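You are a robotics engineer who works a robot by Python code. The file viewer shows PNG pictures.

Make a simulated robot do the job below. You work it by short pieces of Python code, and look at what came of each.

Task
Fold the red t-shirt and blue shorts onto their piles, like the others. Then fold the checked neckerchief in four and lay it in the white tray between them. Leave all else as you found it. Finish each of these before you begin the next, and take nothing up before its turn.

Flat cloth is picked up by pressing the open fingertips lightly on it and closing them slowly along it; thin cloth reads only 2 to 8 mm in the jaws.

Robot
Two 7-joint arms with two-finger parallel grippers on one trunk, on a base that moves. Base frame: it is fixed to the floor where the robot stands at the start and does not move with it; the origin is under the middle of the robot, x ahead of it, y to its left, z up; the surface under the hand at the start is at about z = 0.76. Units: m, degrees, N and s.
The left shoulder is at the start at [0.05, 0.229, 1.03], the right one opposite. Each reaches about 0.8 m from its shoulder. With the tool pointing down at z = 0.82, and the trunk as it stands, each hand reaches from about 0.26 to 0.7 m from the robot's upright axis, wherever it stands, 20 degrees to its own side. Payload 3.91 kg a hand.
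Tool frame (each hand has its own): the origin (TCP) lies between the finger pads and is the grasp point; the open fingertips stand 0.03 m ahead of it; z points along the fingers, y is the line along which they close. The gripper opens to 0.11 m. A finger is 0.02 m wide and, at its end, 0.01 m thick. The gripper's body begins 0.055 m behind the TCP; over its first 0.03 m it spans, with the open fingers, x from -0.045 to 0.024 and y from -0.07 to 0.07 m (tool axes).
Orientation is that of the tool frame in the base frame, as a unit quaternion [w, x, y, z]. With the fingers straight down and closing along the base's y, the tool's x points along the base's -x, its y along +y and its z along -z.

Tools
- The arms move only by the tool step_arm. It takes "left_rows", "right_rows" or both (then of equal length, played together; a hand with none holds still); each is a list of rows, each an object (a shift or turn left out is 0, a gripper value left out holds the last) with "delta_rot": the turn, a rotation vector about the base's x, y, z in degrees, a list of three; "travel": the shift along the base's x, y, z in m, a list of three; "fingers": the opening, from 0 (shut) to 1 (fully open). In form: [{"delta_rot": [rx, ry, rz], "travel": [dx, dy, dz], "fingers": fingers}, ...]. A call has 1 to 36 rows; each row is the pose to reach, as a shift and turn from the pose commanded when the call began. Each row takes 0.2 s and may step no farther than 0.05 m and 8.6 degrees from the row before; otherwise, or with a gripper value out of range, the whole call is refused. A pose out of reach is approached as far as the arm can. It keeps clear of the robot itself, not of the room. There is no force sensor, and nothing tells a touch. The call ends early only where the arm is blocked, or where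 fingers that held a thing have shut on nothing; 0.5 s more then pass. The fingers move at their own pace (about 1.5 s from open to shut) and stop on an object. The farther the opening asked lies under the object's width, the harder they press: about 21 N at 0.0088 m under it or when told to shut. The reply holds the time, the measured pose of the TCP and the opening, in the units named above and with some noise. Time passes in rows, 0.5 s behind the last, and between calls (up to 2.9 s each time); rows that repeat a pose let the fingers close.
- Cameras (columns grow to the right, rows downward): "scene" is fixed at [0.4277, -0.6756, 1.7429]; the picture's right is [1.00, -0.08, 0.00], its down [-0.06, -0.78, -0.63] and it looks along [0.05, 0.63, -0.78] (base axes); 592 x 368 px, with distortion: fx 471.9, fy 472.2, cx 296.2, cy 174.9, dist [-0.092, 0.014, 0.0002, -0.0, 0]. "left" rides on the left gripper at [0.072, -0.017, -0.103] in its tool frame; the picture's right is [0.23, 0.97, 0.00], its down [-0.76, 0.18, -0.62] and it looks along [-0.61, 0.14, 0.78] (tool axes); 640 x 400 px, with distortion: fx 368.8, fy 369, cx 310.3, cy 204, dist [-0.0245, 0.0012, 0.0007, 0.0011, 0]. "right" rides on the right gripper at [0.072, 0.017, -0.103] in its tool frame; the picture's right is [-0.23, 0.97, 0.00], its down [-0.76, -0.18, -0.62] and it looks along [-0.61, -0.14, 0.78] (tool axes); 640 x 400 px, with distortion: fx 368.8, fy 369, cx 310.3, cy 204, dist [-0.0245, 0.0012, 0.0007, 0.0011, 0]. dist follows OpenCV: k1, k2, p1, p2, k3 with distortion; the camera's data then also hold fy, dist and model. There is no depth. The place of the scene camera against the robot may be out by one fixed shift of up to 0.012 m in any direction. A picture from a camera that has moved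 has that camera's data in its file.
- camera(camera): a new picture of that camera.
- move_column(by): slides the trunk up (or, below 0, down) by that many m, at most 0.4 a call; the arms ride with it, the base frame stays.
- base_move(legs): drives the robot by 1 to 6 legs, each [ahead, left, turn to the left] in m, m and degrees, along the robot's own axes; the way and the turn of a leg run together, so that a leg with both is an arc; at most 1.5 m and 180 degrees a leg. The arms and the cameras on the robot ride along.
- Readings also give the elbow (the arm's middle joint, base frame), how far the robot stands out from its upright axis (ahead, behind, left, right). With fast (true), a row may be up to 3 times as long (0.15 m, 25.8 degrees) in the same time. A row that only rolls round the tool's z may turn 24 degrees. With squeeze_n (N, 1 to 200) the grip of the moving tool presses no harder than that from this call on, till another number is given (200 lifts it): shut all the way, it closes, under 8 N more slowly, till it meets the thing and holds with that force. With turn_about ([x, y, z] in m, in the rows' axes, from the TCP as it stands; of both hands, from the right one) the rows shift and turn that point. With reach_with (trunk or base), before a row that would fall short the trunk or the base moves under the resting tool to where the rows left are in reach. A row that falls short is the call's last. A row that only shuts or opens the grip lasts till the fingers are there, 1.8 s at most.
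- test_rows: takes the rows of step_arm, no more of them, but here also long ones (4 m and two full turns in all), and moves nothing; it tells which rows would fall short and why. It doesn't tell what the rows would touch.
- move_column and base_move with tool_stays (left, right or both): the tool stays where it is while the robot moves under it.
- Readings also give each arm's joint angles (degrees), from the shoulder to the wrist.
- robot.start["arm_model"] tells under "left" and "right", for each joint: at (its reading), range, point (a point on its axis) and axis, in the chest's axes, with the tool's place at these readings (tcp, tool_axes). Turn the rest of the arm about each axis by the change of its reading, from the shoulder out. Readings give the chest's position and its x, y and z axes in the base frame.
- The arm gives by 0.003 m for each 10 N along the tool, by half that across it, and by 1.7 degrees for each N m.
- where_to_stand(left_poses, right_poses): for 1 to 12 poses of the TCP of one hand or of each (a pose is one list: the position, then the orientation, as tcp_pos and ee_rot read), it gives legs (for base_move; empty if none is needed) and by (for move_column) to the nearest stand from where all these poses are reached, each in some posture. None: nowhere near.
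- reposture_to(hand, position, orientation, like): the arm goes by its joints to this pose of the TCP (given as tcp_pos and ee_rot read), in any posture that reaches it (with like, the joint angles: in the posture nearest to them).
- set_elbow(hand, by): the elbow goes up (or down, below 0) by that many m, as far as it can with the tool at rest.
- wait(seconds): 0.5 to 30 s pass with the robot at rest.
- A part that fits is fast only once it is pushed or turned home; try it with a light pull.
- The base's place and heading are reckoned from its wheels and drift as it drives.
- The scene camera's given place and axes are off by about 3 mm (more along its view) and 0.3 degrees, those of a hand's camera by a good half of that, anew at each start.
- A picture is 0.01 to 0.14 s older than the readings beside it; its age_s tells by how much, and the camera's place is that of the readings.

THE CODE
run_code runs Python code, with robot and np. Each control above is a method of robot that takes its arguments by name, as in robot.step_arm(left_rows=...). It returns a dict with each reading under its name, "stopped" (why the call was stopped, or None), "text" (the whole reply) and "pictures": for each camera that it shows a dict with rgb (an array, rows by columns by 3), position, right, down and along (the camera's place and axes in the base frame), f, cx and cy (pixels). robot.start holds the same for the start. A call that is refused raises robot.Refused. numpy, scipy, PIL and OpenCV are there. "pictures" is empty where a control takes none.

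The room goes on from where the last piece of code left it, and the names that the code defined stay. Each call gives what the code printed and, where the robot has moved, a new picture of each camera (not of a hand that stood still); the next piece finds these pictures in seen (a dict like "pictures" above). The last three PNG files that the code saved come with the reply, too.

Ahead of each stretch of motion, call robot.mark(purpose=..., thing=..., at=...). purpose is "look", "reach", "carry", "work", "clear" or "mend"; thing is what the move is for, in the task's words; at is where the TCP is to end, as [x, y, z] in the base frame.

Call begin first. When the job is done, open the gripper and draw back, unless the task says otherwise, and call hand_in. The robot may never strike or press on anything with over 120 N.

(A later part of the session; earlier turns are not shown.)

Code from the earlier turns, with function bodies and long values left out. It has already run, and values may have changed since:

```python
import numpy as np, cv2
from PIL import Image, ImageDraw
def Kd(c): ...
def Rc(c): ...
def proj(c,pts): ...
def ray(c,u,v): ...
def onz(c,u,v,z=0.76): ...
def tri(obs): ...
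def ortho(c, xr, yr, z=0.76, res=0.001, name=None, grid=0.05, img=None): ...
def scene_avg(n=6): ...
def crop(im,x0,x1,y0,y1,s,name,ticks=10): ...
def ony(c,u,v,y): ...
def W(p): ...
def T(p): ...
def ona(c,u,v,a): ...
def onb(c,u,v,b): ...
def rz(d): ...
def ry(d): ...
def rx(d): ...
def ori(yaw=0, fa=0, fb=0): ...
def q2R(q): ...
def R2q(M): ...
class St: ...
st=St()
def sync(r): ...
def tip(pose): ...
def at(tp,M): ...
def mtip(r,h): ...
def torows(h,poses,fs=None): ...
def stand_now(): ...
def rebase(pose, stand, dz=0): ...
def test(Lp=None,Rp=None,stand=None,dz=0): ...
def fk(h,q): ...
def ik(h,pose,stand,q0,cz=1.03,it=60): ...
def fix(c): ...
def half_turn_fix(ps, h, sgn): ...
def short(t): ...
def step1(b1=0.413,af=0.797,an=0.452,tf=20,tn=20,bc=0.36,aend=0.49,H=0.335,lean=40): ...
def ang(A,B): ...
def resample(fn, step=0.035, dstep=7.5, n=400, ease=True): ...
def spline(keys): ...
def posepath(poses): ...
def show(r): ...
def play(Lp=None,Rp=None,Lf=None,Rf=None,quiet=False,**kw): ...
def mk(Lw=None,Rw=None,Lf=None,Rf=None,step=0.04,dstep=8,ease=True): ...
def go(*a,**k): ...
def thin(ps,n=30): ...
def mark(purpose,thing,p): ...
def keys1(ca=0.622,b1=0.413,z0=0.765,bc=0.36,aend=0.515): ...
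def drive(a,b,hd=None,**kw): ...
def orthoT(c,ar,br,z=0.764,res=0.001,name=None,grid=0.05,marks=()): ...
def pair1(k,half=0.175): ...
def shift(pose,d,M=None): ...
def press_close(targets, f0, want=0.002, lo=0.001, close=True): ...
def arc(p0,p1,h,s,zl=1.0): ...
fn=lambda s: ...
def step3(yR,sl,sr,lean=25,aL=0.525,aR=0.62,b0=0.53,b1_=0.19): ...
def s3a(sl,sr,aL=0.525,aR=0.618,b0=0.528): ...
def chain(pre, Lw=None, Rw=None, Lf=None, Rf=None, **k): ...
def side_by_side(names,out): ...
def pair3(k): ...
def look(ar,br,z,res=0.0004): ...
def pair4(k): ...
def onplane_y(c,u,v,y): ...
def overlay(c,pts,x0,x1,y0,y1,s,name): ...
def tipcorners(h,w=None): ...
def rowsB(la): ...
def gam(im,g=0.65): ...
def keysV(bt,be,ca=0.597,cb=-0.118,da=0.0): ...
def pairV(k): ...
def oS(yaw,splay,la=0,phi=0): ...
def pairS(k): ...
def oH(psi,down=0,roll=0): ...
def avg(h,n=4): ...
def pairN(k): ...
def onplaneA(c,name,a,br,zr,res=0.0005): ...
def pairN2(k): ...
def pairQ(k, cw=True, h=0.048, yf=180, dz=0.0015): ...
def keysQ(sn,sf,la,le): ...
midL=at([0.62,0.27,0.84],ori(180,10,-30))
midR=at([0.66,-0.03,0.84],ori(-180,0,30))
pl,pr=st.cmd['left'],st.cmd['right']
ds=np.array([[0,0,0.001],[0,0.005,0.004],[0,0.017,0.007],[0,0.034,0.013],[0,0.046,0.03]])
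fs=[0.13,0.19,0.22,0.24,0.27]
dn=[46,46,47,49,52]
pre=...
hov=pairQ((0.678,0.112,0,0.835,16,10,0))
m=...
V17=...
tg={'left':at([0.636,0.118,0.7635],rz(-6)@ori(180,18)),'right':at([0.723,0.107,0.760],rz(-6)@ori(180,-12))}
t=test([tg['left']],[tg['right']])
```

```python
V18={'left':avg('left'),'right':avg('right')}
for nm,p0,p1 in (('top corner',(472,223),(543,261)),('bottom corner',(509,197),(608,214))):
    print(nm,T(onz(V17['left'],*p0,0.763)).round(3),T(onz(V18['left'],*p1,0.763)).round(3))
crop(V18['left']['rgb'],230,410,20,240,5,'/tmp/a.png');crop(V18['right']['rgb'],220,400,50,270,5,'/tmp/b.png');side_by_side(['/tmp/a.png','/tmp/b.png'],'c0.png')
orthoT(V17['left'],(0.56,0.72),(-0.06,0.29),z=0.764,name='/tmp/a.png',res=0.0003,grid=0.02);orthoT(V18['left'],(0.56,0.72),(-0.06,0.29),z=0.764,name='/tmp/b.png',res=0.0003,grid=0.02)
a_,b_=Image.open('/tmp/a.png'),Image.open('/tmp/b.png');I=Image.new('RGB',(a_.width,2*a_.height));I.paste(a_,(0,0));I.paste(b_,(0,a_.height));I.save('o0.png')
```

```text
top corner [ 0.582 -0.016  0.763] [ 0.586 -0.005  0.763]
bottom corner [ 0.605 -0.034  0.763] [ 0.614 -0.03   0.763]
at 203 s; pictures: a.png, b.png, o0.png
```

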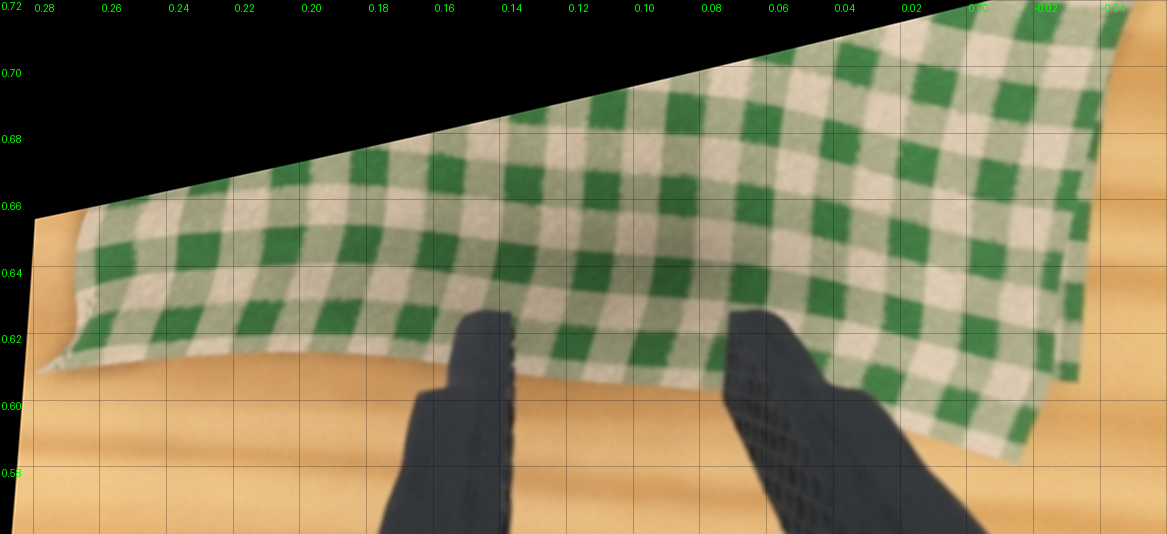

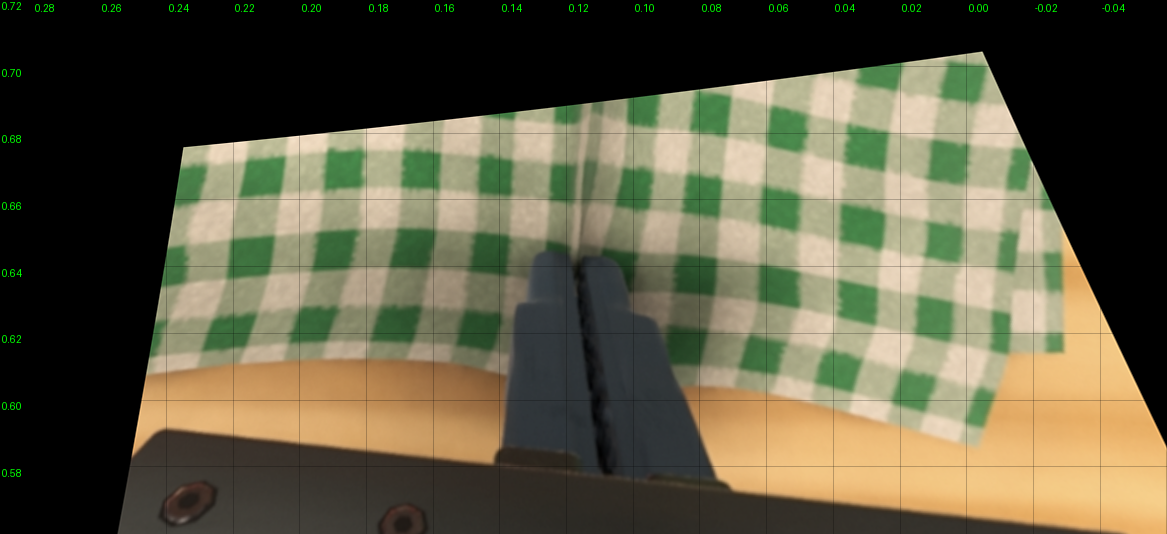

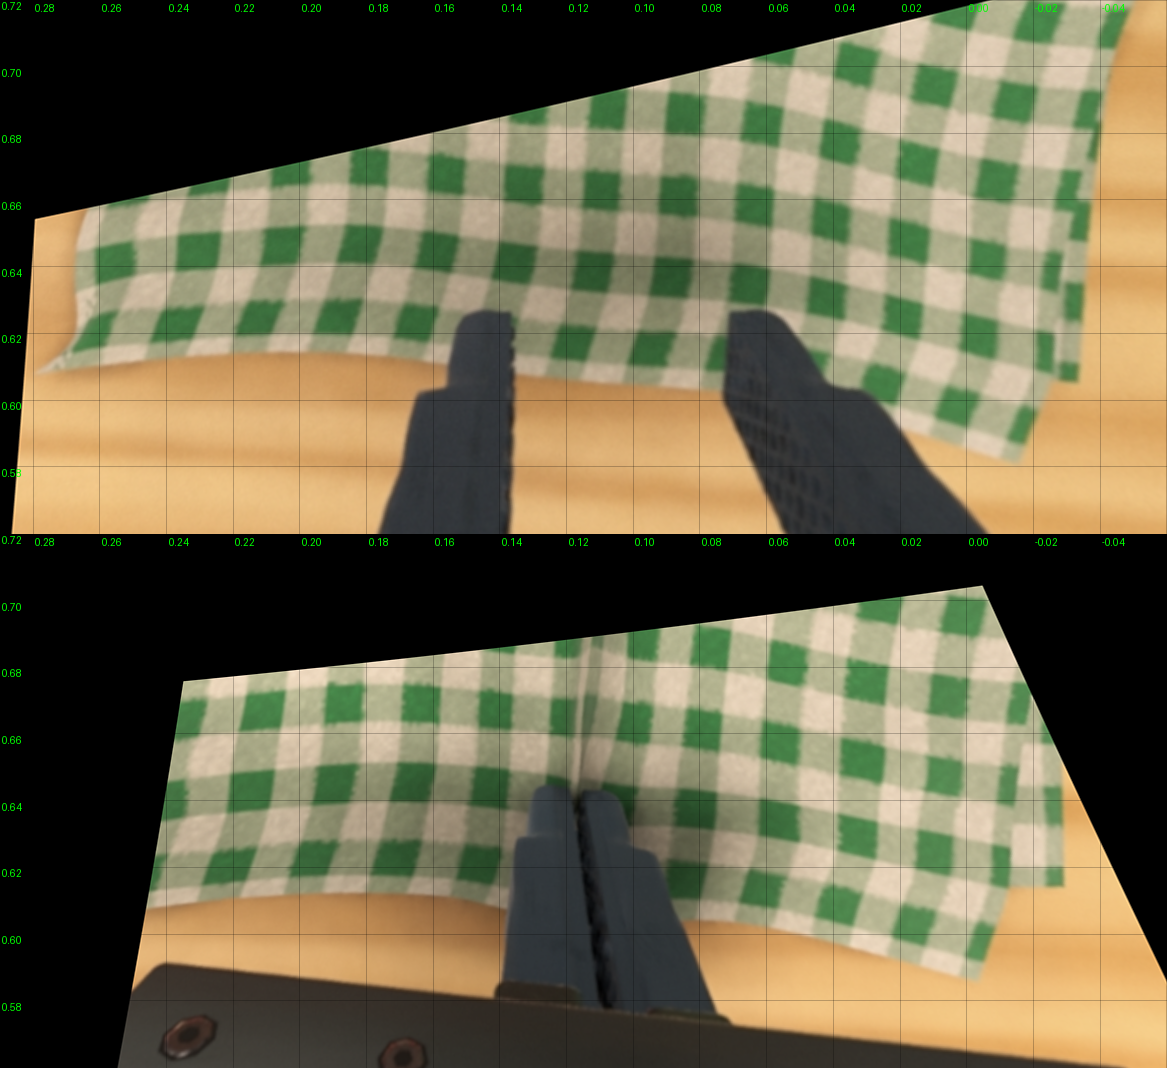

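```python
pl,pr=st.cmd['left'],st.cmd['right'];zs=[0.008,0.02,0.032,0.038]
mark('work','checked neckerchief',shift(pr,[0,0,0.038])[0])
r=play([shift(pl,[0,0,z]) for z in zs],[shift(pr,[0,0,z]) for z in zs])
V19={'left':avg('left'),'right':avg('right')}
orthoT(V19['left'],(0.56,0.76),(-0.06,0.29),z=0.763,name='/tmp/a.png',res=0.0004,grid=0.02);orthoT(V19['right'],(0.56,0.76),(-0.06,0.29),z=0.763,name='/tmp/b.png',res=0.0004,grid=0.02);side_by_side(['/tmp/a.png','/tmp/b.png'],'o0.png')
S=fix(scene_avg(4));crop(S['rgb'],320,440,130,260,7,'c0.png')
```

```text
t 204.3 stopped: None
  left tip [0.6357 0.1186 0.8022] cmd [0.636  0.118  0.8021] rot err 0.2 open 0.0021 q [83.4, 7.9, -105.9, 106.1, -119.7, 75.2, 90.7]
  right tip [0.7232 0.1071 0.7977] cmd [0.723  0.107  0.7972] rot err 0.3 open 0.0018 q [81.7, 21.1, -98.9, 77.1, -83.8, 80.9, 69.2]
at 204 s; pictures: scene, right, left, b.png, o0.png, c0.png
```

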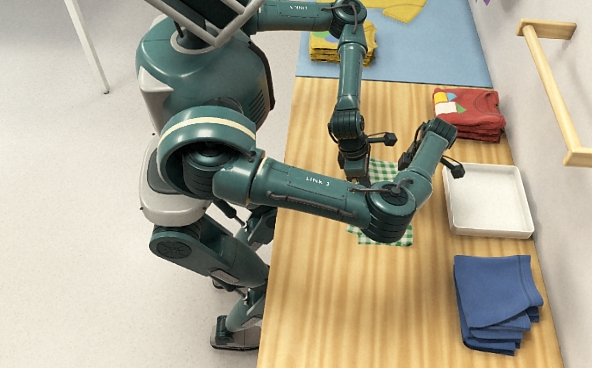

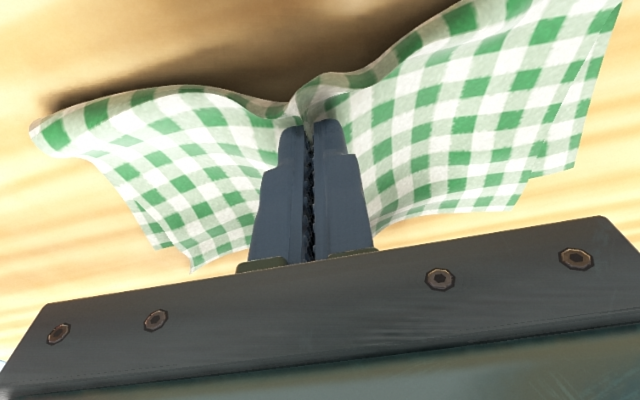

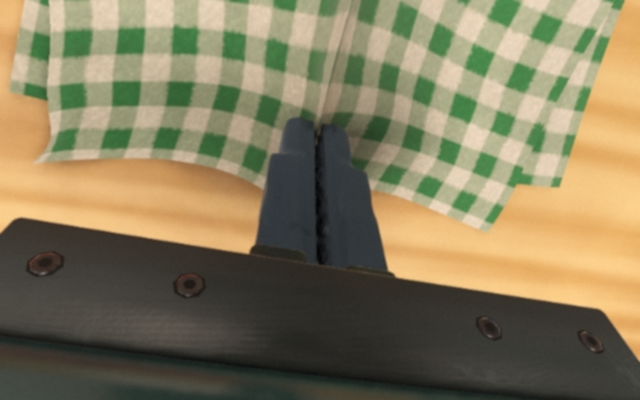

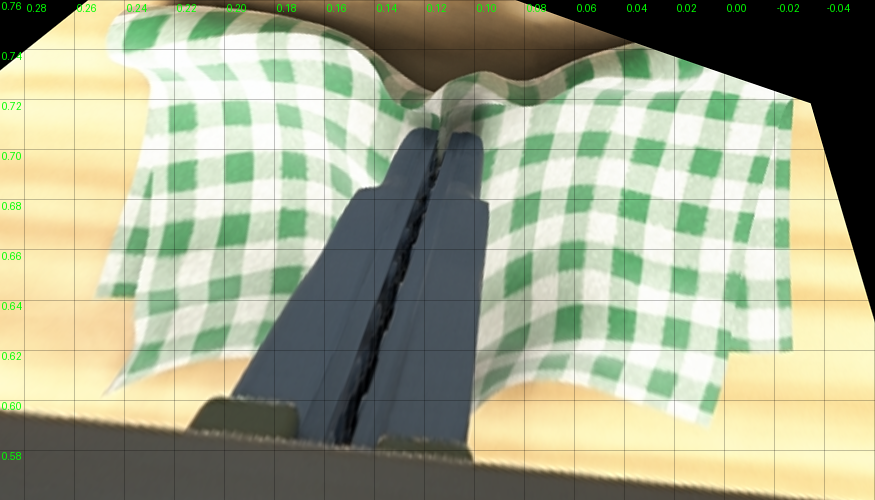

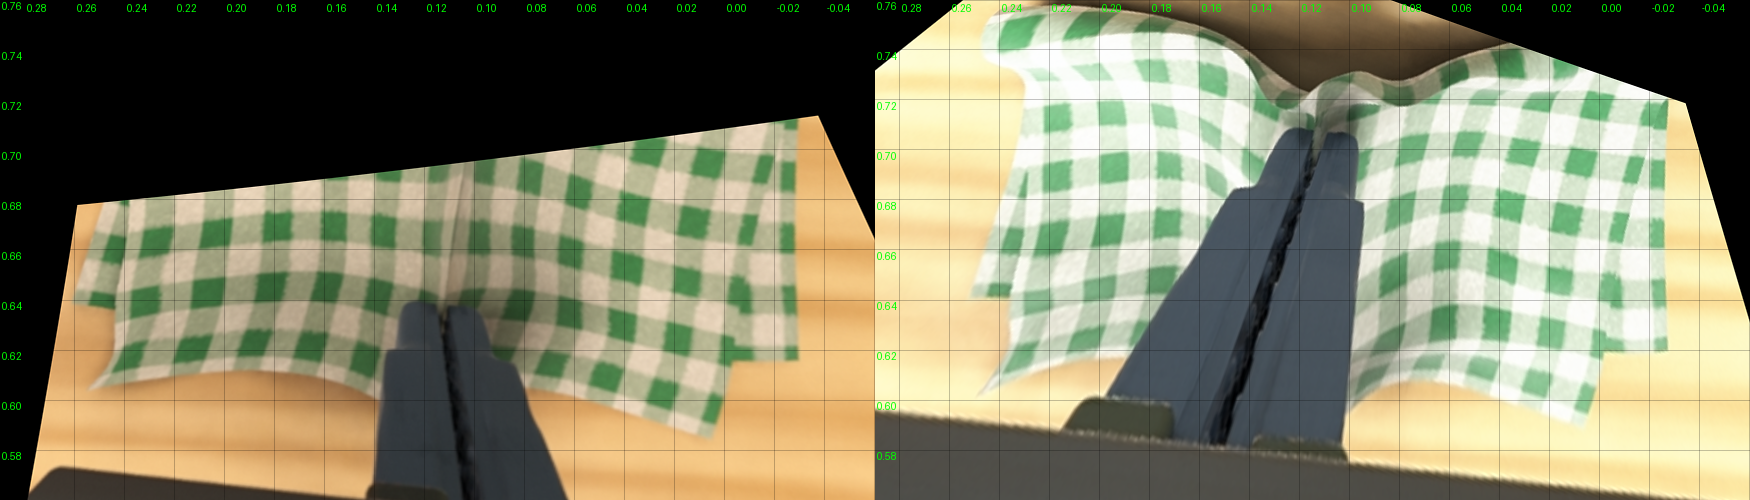

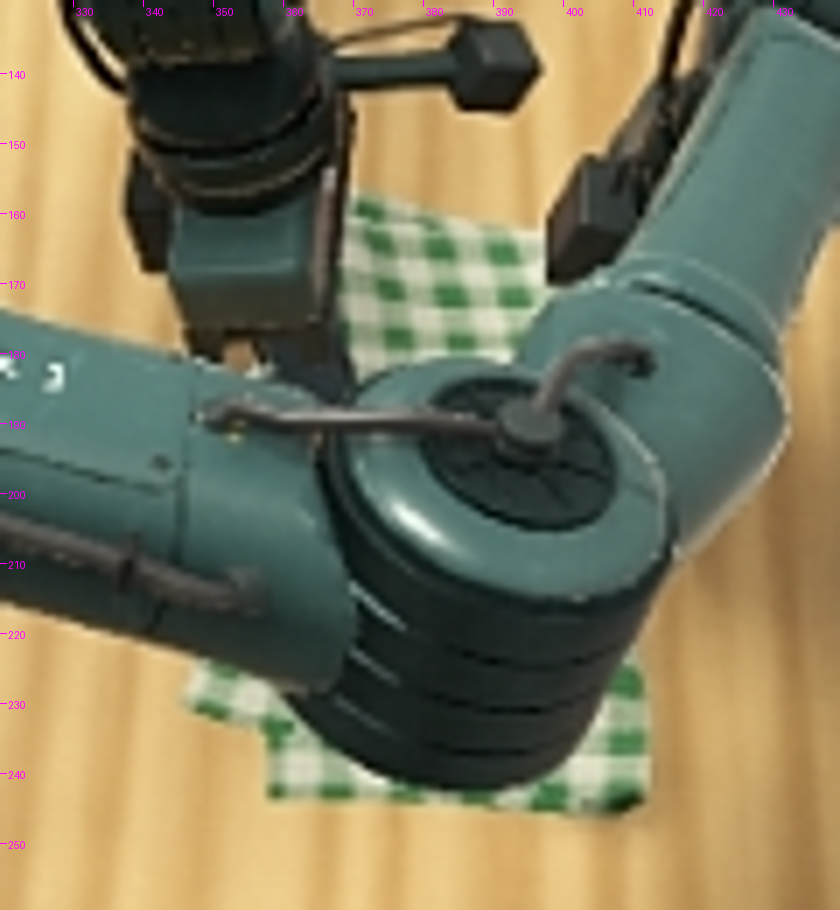

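```python
import inspect
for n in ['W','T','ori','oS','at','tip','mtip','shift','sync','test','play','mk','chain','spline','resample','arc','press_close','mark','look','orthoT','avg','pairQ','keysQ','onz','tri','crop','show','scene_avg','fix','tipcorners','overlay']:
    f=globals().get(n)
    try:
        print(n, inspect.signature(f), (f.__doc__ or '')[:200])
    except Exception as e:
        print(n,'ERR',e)
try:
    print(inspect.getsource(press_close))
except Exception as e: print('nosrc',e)
print(st.cmd, st.f)
look((0.5,0.9),(-0.12,0.36),0.762,0.0006)
```

```text
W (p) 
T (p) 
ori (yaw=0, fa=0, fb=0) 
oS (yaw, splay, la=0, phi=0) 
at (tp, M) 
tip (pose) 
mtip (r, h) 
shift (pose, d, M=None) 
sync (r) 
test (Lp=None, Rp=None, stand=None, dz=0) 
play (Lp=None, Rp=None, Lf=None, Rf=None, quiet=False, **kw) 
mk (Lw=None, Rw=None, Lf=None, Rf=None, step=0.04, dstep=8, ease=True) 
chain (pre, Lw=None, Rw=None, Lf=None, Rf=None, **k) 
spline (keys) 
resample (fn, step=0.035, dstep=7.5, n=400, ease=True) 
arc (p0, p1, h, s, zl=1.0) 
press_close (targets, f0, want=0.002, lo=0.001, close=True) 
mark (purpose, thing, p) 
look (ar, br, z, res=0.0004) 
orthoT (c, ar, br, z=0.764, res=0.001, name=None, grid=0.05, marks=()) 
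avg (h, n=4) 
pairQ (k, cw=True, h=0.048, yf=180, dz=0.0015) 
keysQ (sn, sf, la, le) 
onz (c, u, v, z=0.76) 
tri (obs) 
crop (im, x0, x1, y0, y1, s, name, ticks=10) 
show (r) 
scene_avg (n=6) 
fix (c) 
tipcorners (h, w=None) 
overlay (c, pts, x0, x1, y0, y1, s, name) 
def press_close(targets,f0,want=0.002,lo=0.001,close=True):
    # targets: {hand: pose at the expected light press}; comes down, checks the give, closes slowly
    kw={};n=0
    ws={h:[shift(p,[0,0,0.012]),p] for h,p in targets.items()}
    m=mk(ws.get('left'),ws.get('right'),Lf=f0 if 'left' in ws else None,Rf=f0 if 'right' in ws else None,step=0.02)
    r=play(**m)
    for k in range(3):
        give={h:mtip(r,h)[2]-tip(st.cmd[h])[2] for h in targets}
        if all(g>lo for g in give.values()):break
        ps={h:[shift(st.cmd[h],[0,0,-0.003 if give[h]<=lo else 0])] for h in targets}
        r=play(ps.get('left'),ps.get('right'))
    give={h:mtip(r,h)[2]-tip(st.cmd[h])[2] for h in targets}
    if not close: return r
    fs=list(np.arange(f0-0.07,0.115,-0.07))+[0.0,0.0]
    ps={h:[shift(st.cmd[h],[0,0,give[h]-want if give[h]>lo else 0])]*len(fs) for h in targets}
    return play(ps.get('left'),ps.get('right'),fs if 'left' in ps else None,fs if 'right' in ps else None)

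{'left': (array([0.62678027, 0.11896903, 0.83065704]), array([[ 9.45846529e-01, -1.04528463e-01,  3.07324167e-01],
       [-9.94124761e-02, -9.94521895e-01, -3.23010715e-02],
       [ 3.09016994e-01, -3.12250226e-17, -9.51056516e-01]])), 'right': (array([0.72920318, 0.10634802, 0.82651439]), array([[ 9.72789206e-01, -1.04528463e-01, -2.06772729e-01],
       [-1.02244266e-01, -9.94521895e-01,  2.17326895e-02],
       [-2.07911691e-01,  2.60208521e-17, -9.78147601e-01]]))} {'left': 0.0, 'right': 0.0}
at 204 s; pictures: left.png, right.png, o0.png
```

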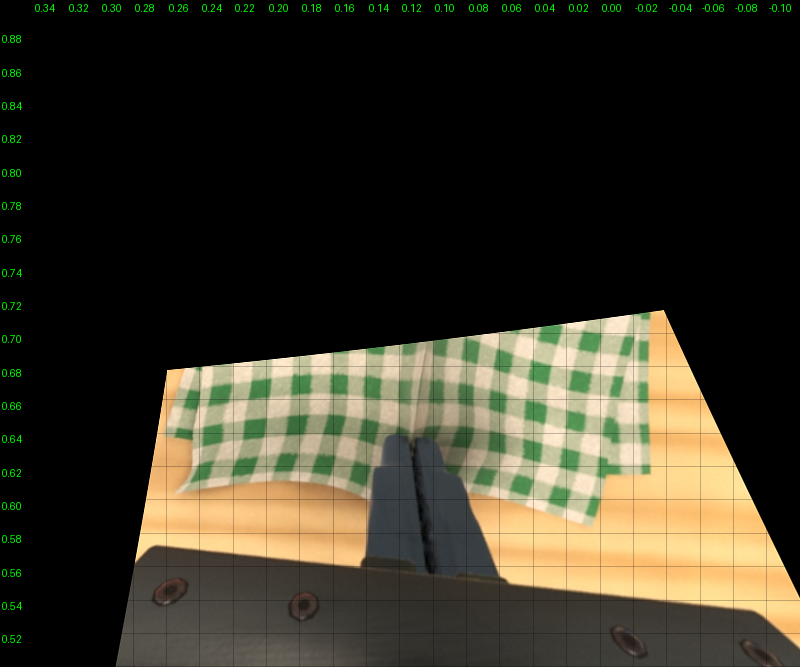

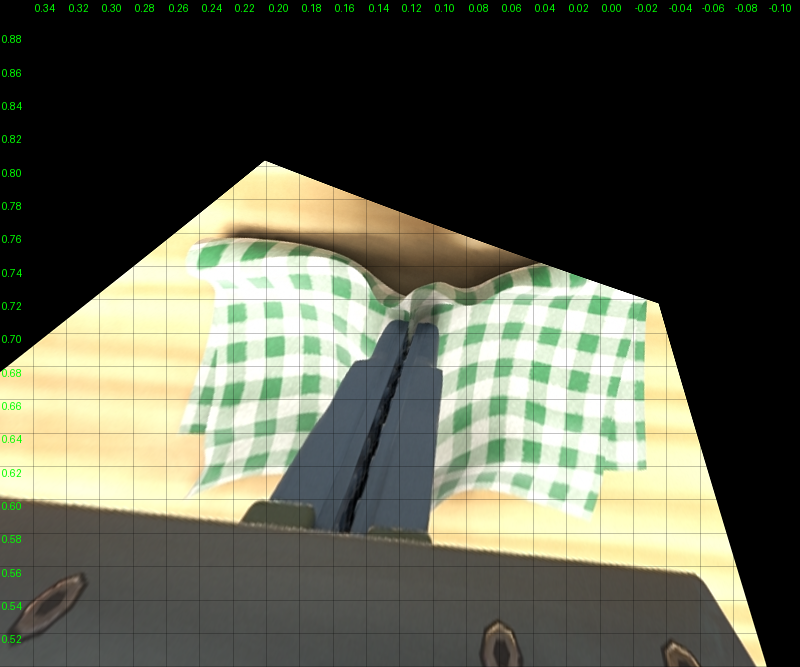

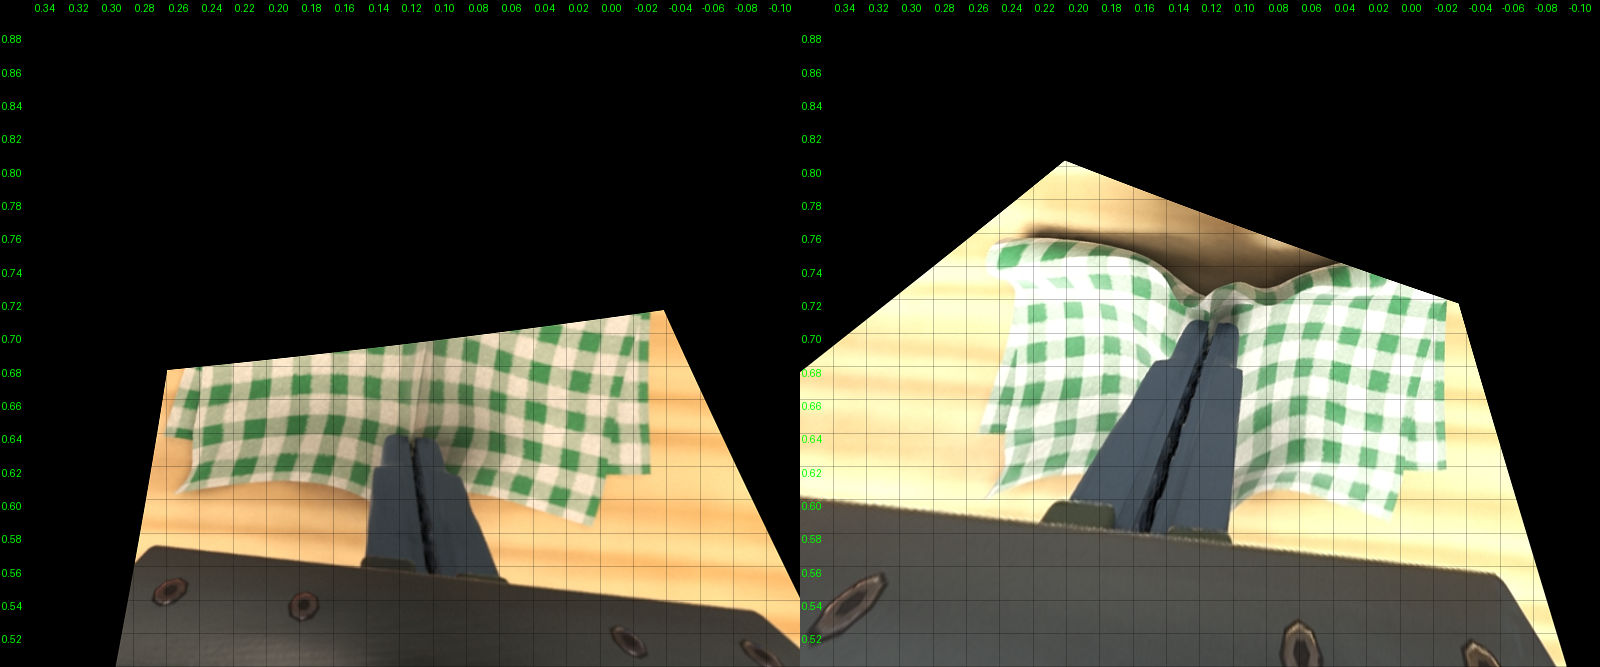

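```python
sc=fix(scene_avg(6))
Image.fromarray(sc['rgb']).resize((1184,736),Image.BICUBIC).save('s0.png')
orthoT(sc,(0.45,1.08),(-0.2,0.45),z=0.762,res=0.0008,name='s1.png')
cl=avg('left');cr=avg('right')
Image.fromarray(np.concatenate([cl['rgb'],cr['rgb']],1)).save('s2.png')
```

```text
at 204 s; pictures: s0.png, s1.png, s2.png
```

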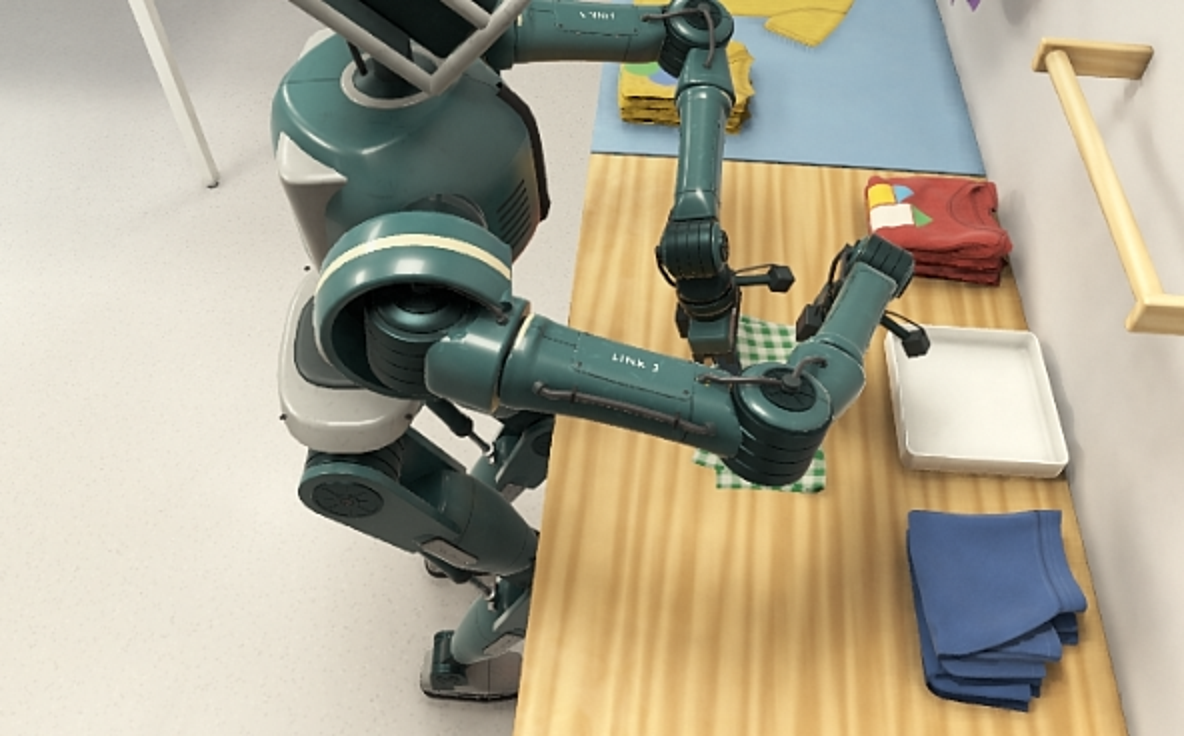

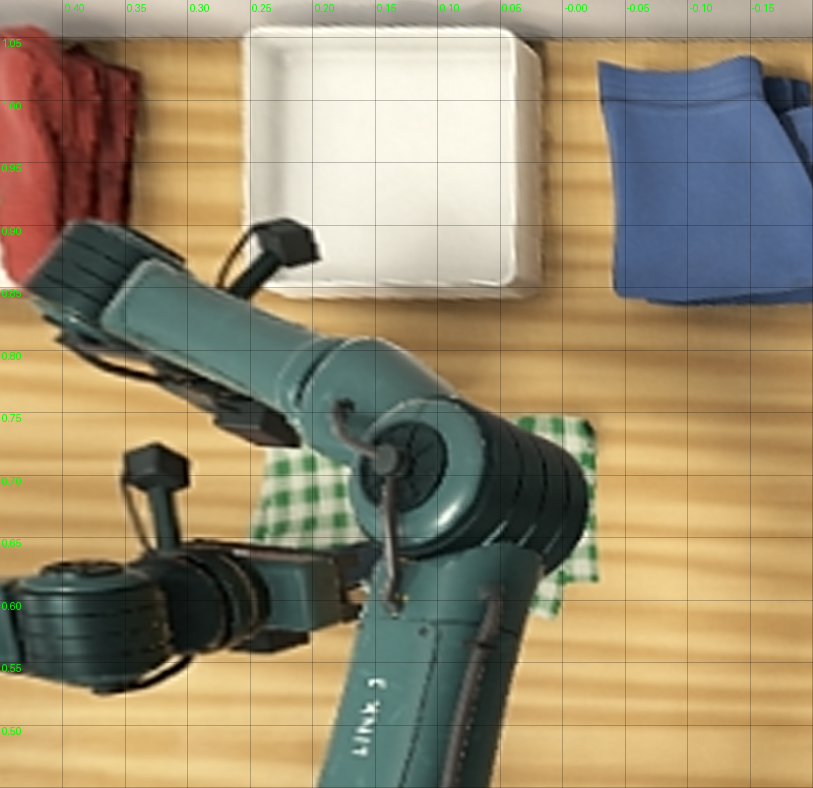

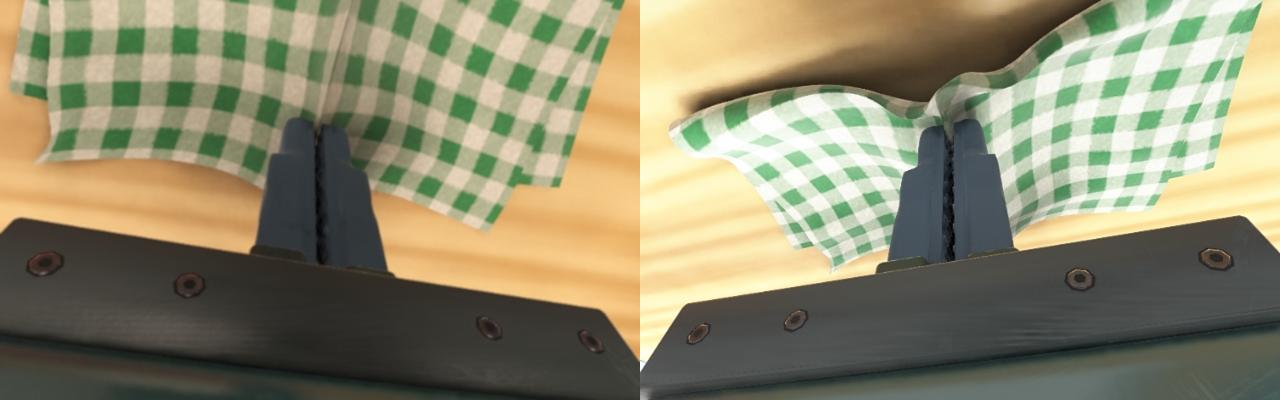

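```python
d=rz(-6)@np.array([0.028,0,0])
Lw=[shift(st.cmd['left'],d*0.7+[0,0,-0.004]),shift(st.cmd['left'],d+[0,0,-0.016])]
Rw=[shift(st.cmd['right'],d*0.7+[0,0,-0.004]),shift(st.cmd['right'],d+[0,0,-0.016])]
m=mk(Lw,Rw,step=0.01)
print(short(test(m['Lp'],m['Rp'])))
mark('mend','checked neckerchief',Lw[-1][0])
r=play(**m)
o=look((0.52,0.86),(-0.1,0.34),0.763,0.00055)
```

```text
OK
t 205.8 stopped: None
  left tip [0.6634 0.1159 0.7859] cmd [0.6638 0.1151 0.7861] rot err 0.4 open 0.0021 q [81.7, 6.6, -106.4, 99.2, -120.2, 72.3, 86.4]
  right tip [0.7505 0.1045 0.7804] cmd [0.7508 0.1041 0.7812] rot err 0.3 open 0.0018 q [79.9, 18.1, -98.9, 67.6, -83.8, 80.7, 62.8]
at 206 s; pictures: scene, right, left, left.png, right.png, o0.png
```

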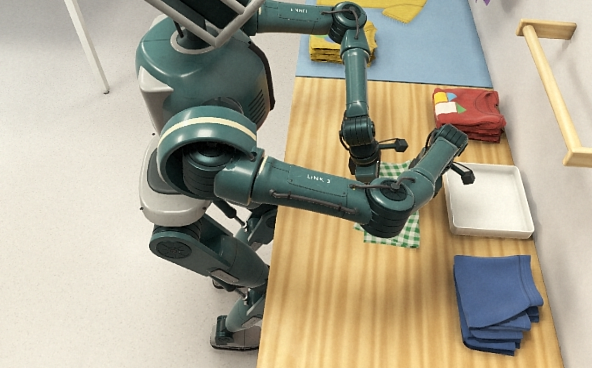

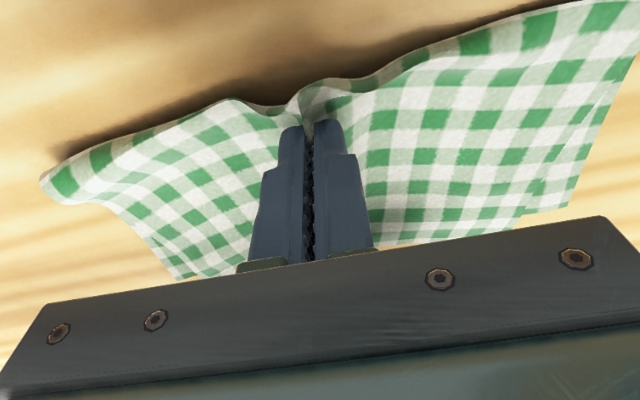

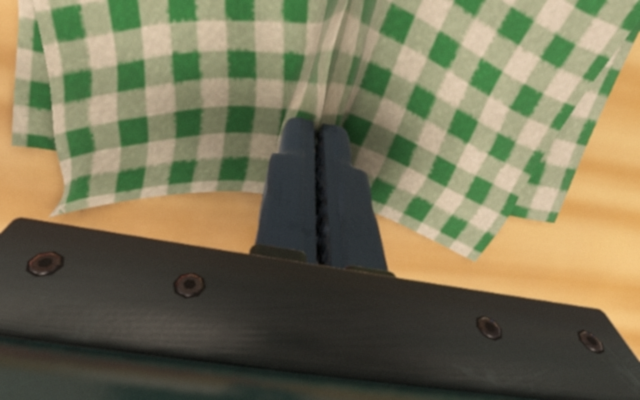

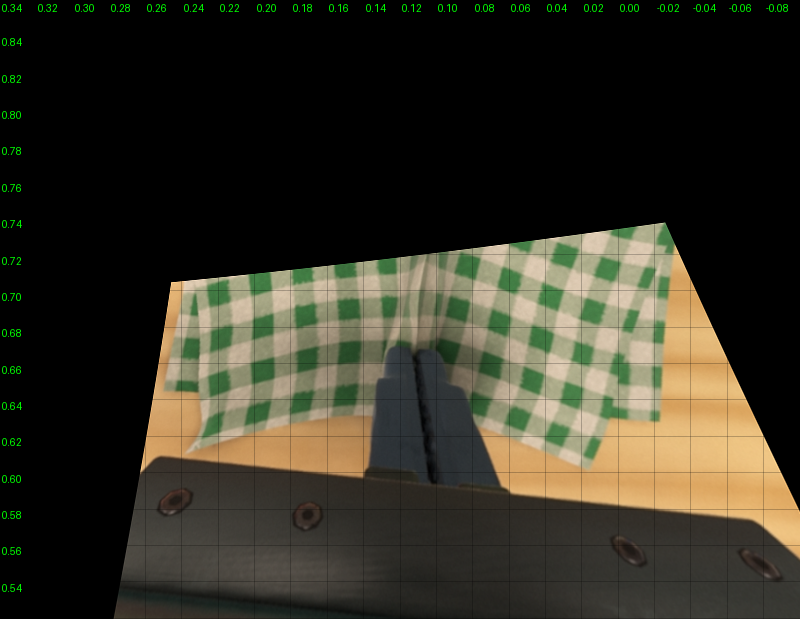

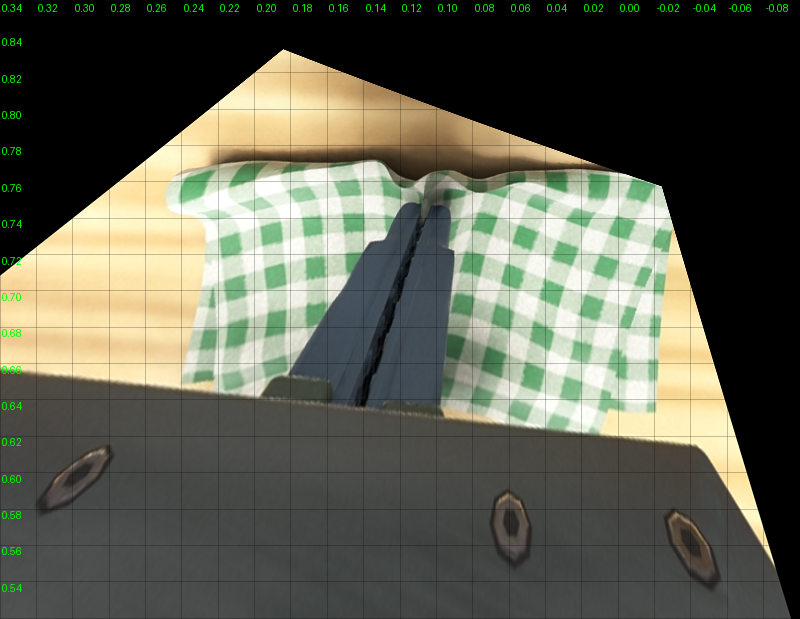

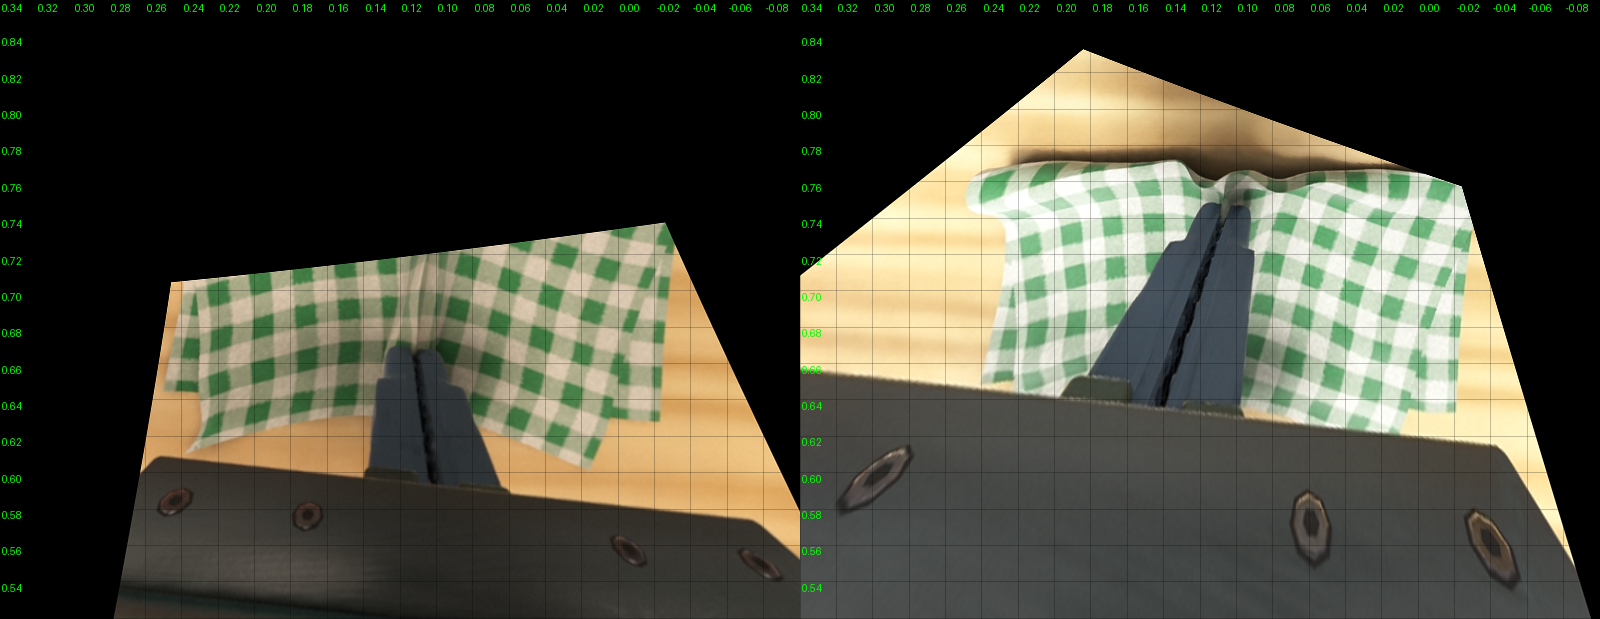

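```python
L0=shift(st.cmd['left'],[0,0,0.7645-tip(st.cmd['left'])[2]])
R0_=shift(st.cmd['right'],[0,0,0.7605-tip(st.cmd['right'])[2]])
m=mk([L0],[R0_],step=0.009)
fs=list(np.arange(0.1,1.001,0.09))
m['Lf']=[0.0]*len(m['Lp'])+fs;m['Rf']=list(m['Lf'])
m['Lp']+= [L0]*len(fs);m['Rp']+=[R0_]*len(fs)
mark('mend','checked neckerchief',L0[0])
r=play(**m)
o=look((0.52,0.86),(-0.1,0.34),0.763,0.00055)
```

```text
t 211.0 stopped: None
  left tip [0.6644 0.1156 0.7692] cmd [0.6638 0.1151 0.7645] rot err 0.8 open 0.109 q [79.6, 6.4, -107.3, 97.5, -122.3, 70.6, 86.6]
  right tip [0.7504 0.1047 0.7617] cmd [0.7508 0.1041 0.7605] rot err 0.3 open 0.1097 q [78.0, 17.2, -99.4, 65.5, -84.6, 79.0, 61.8]
at 211 s; pictures: scene, right, left, left.png, right.png, o0.png
```

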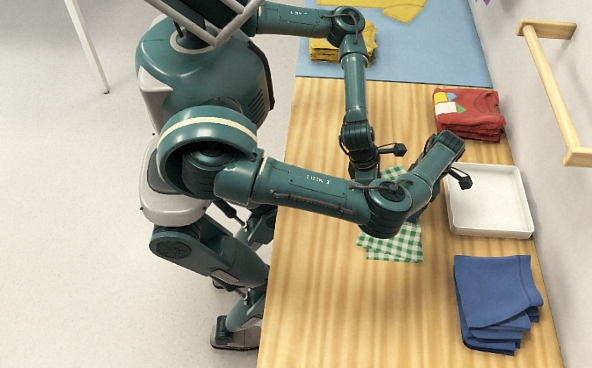

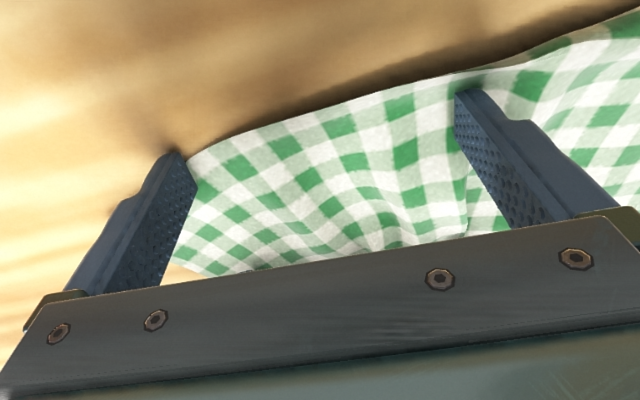

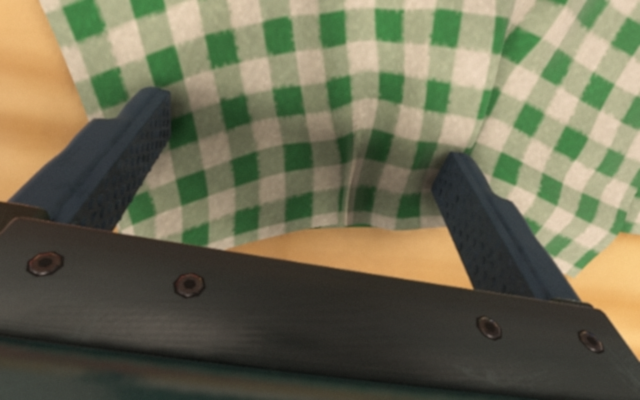

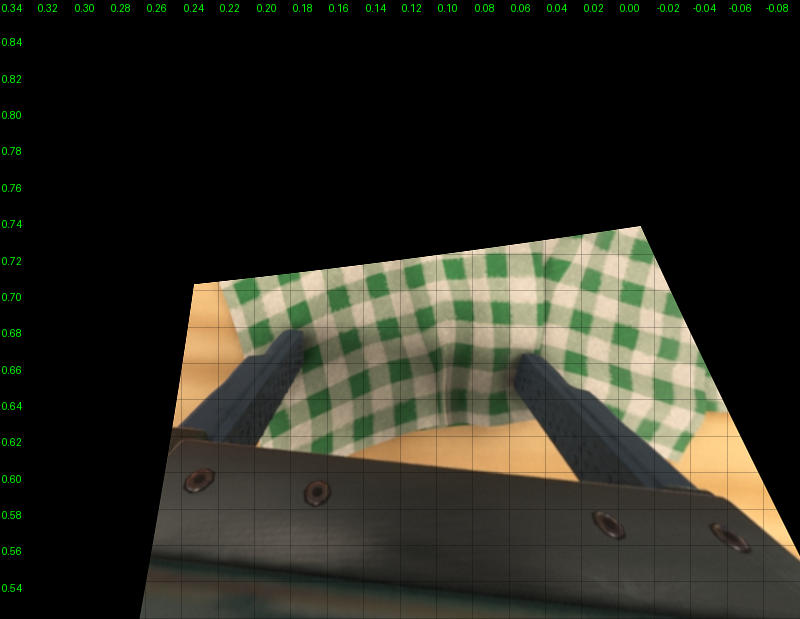

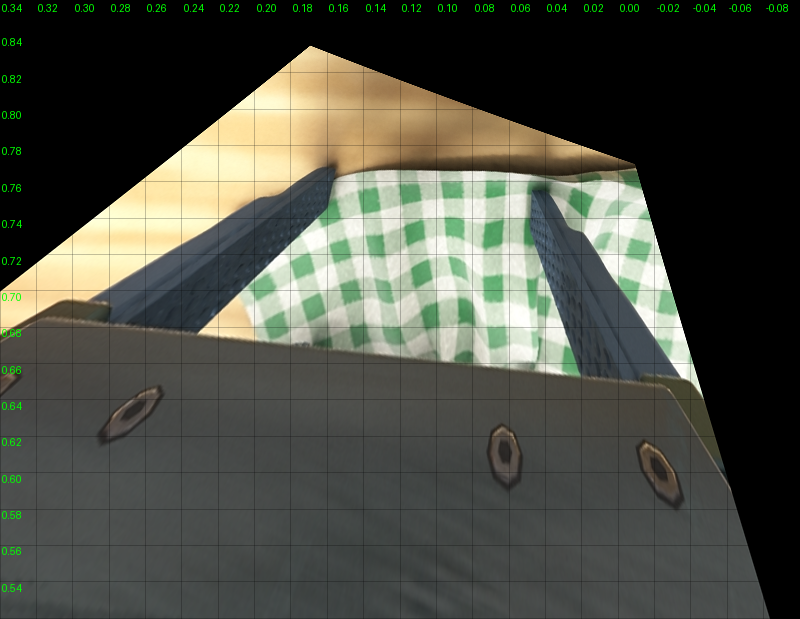

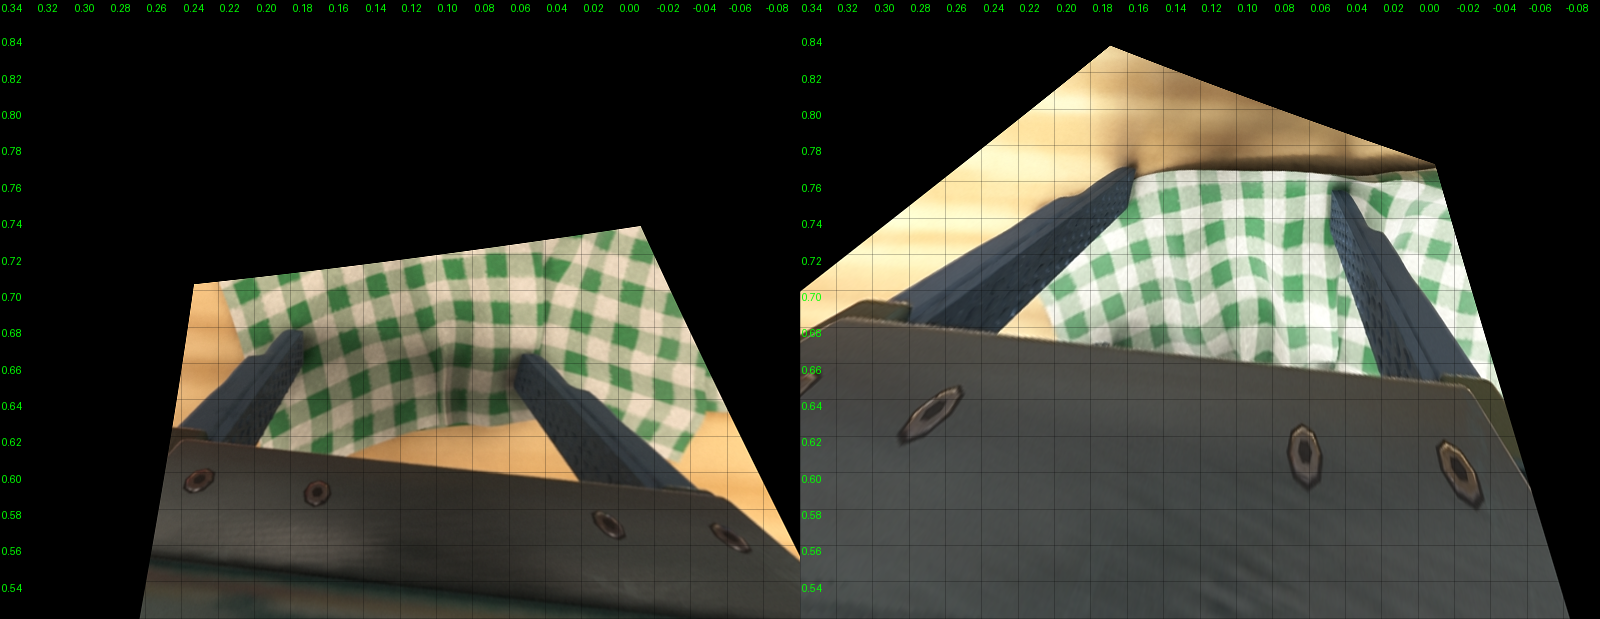

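```python
Lw=[shift(st.cmd['left'],[0,0,0.04]),at([0.64,0.15,0.90],ori(180,16))]
Rw=[shift(st.cmd['right'],[0,0,0.04]),at([0.73,0.10,0.90],ori(180,-12))]
m=mk(Lw,Rw,Lf=[1.0,0.5],Rf=[1.0,0.5],step=0.035)
print(short(test(m['Lp'],m['Rp'])))
mark('clear','checked neckerchief',Lw[-1][0])
r=play(**m)
o=look((0.52,0.86),(-0.14,0.30),0.763,0.00055)
orthoT(o['scene'],(0.52,0.86),(-0.14,0.30),z=0.763,res=0.00055,name='s1.png',grid=0.02);
```

```text
OK
t 212.8 stopped: None
  left tip [0.6399 0.1511 0.9006] cmd [0.64 0.15 0.9 ] rot err 0.1 open 0.0547 q [93.2, 14.1, -96.1, 111.6, -105.2, 83.8, 90.7]
  right tip [0.7303 0.0999 0.8999] cmd [0.73 0.1  0.9 ] rot err 0.4 open 0.0545 q [90.9, 23.0, -93.8, 79.9, -77.9, 91.8, 64.9]
at 213 s; pictures: scene, right, left, right.png, o0.png, s1.png
```

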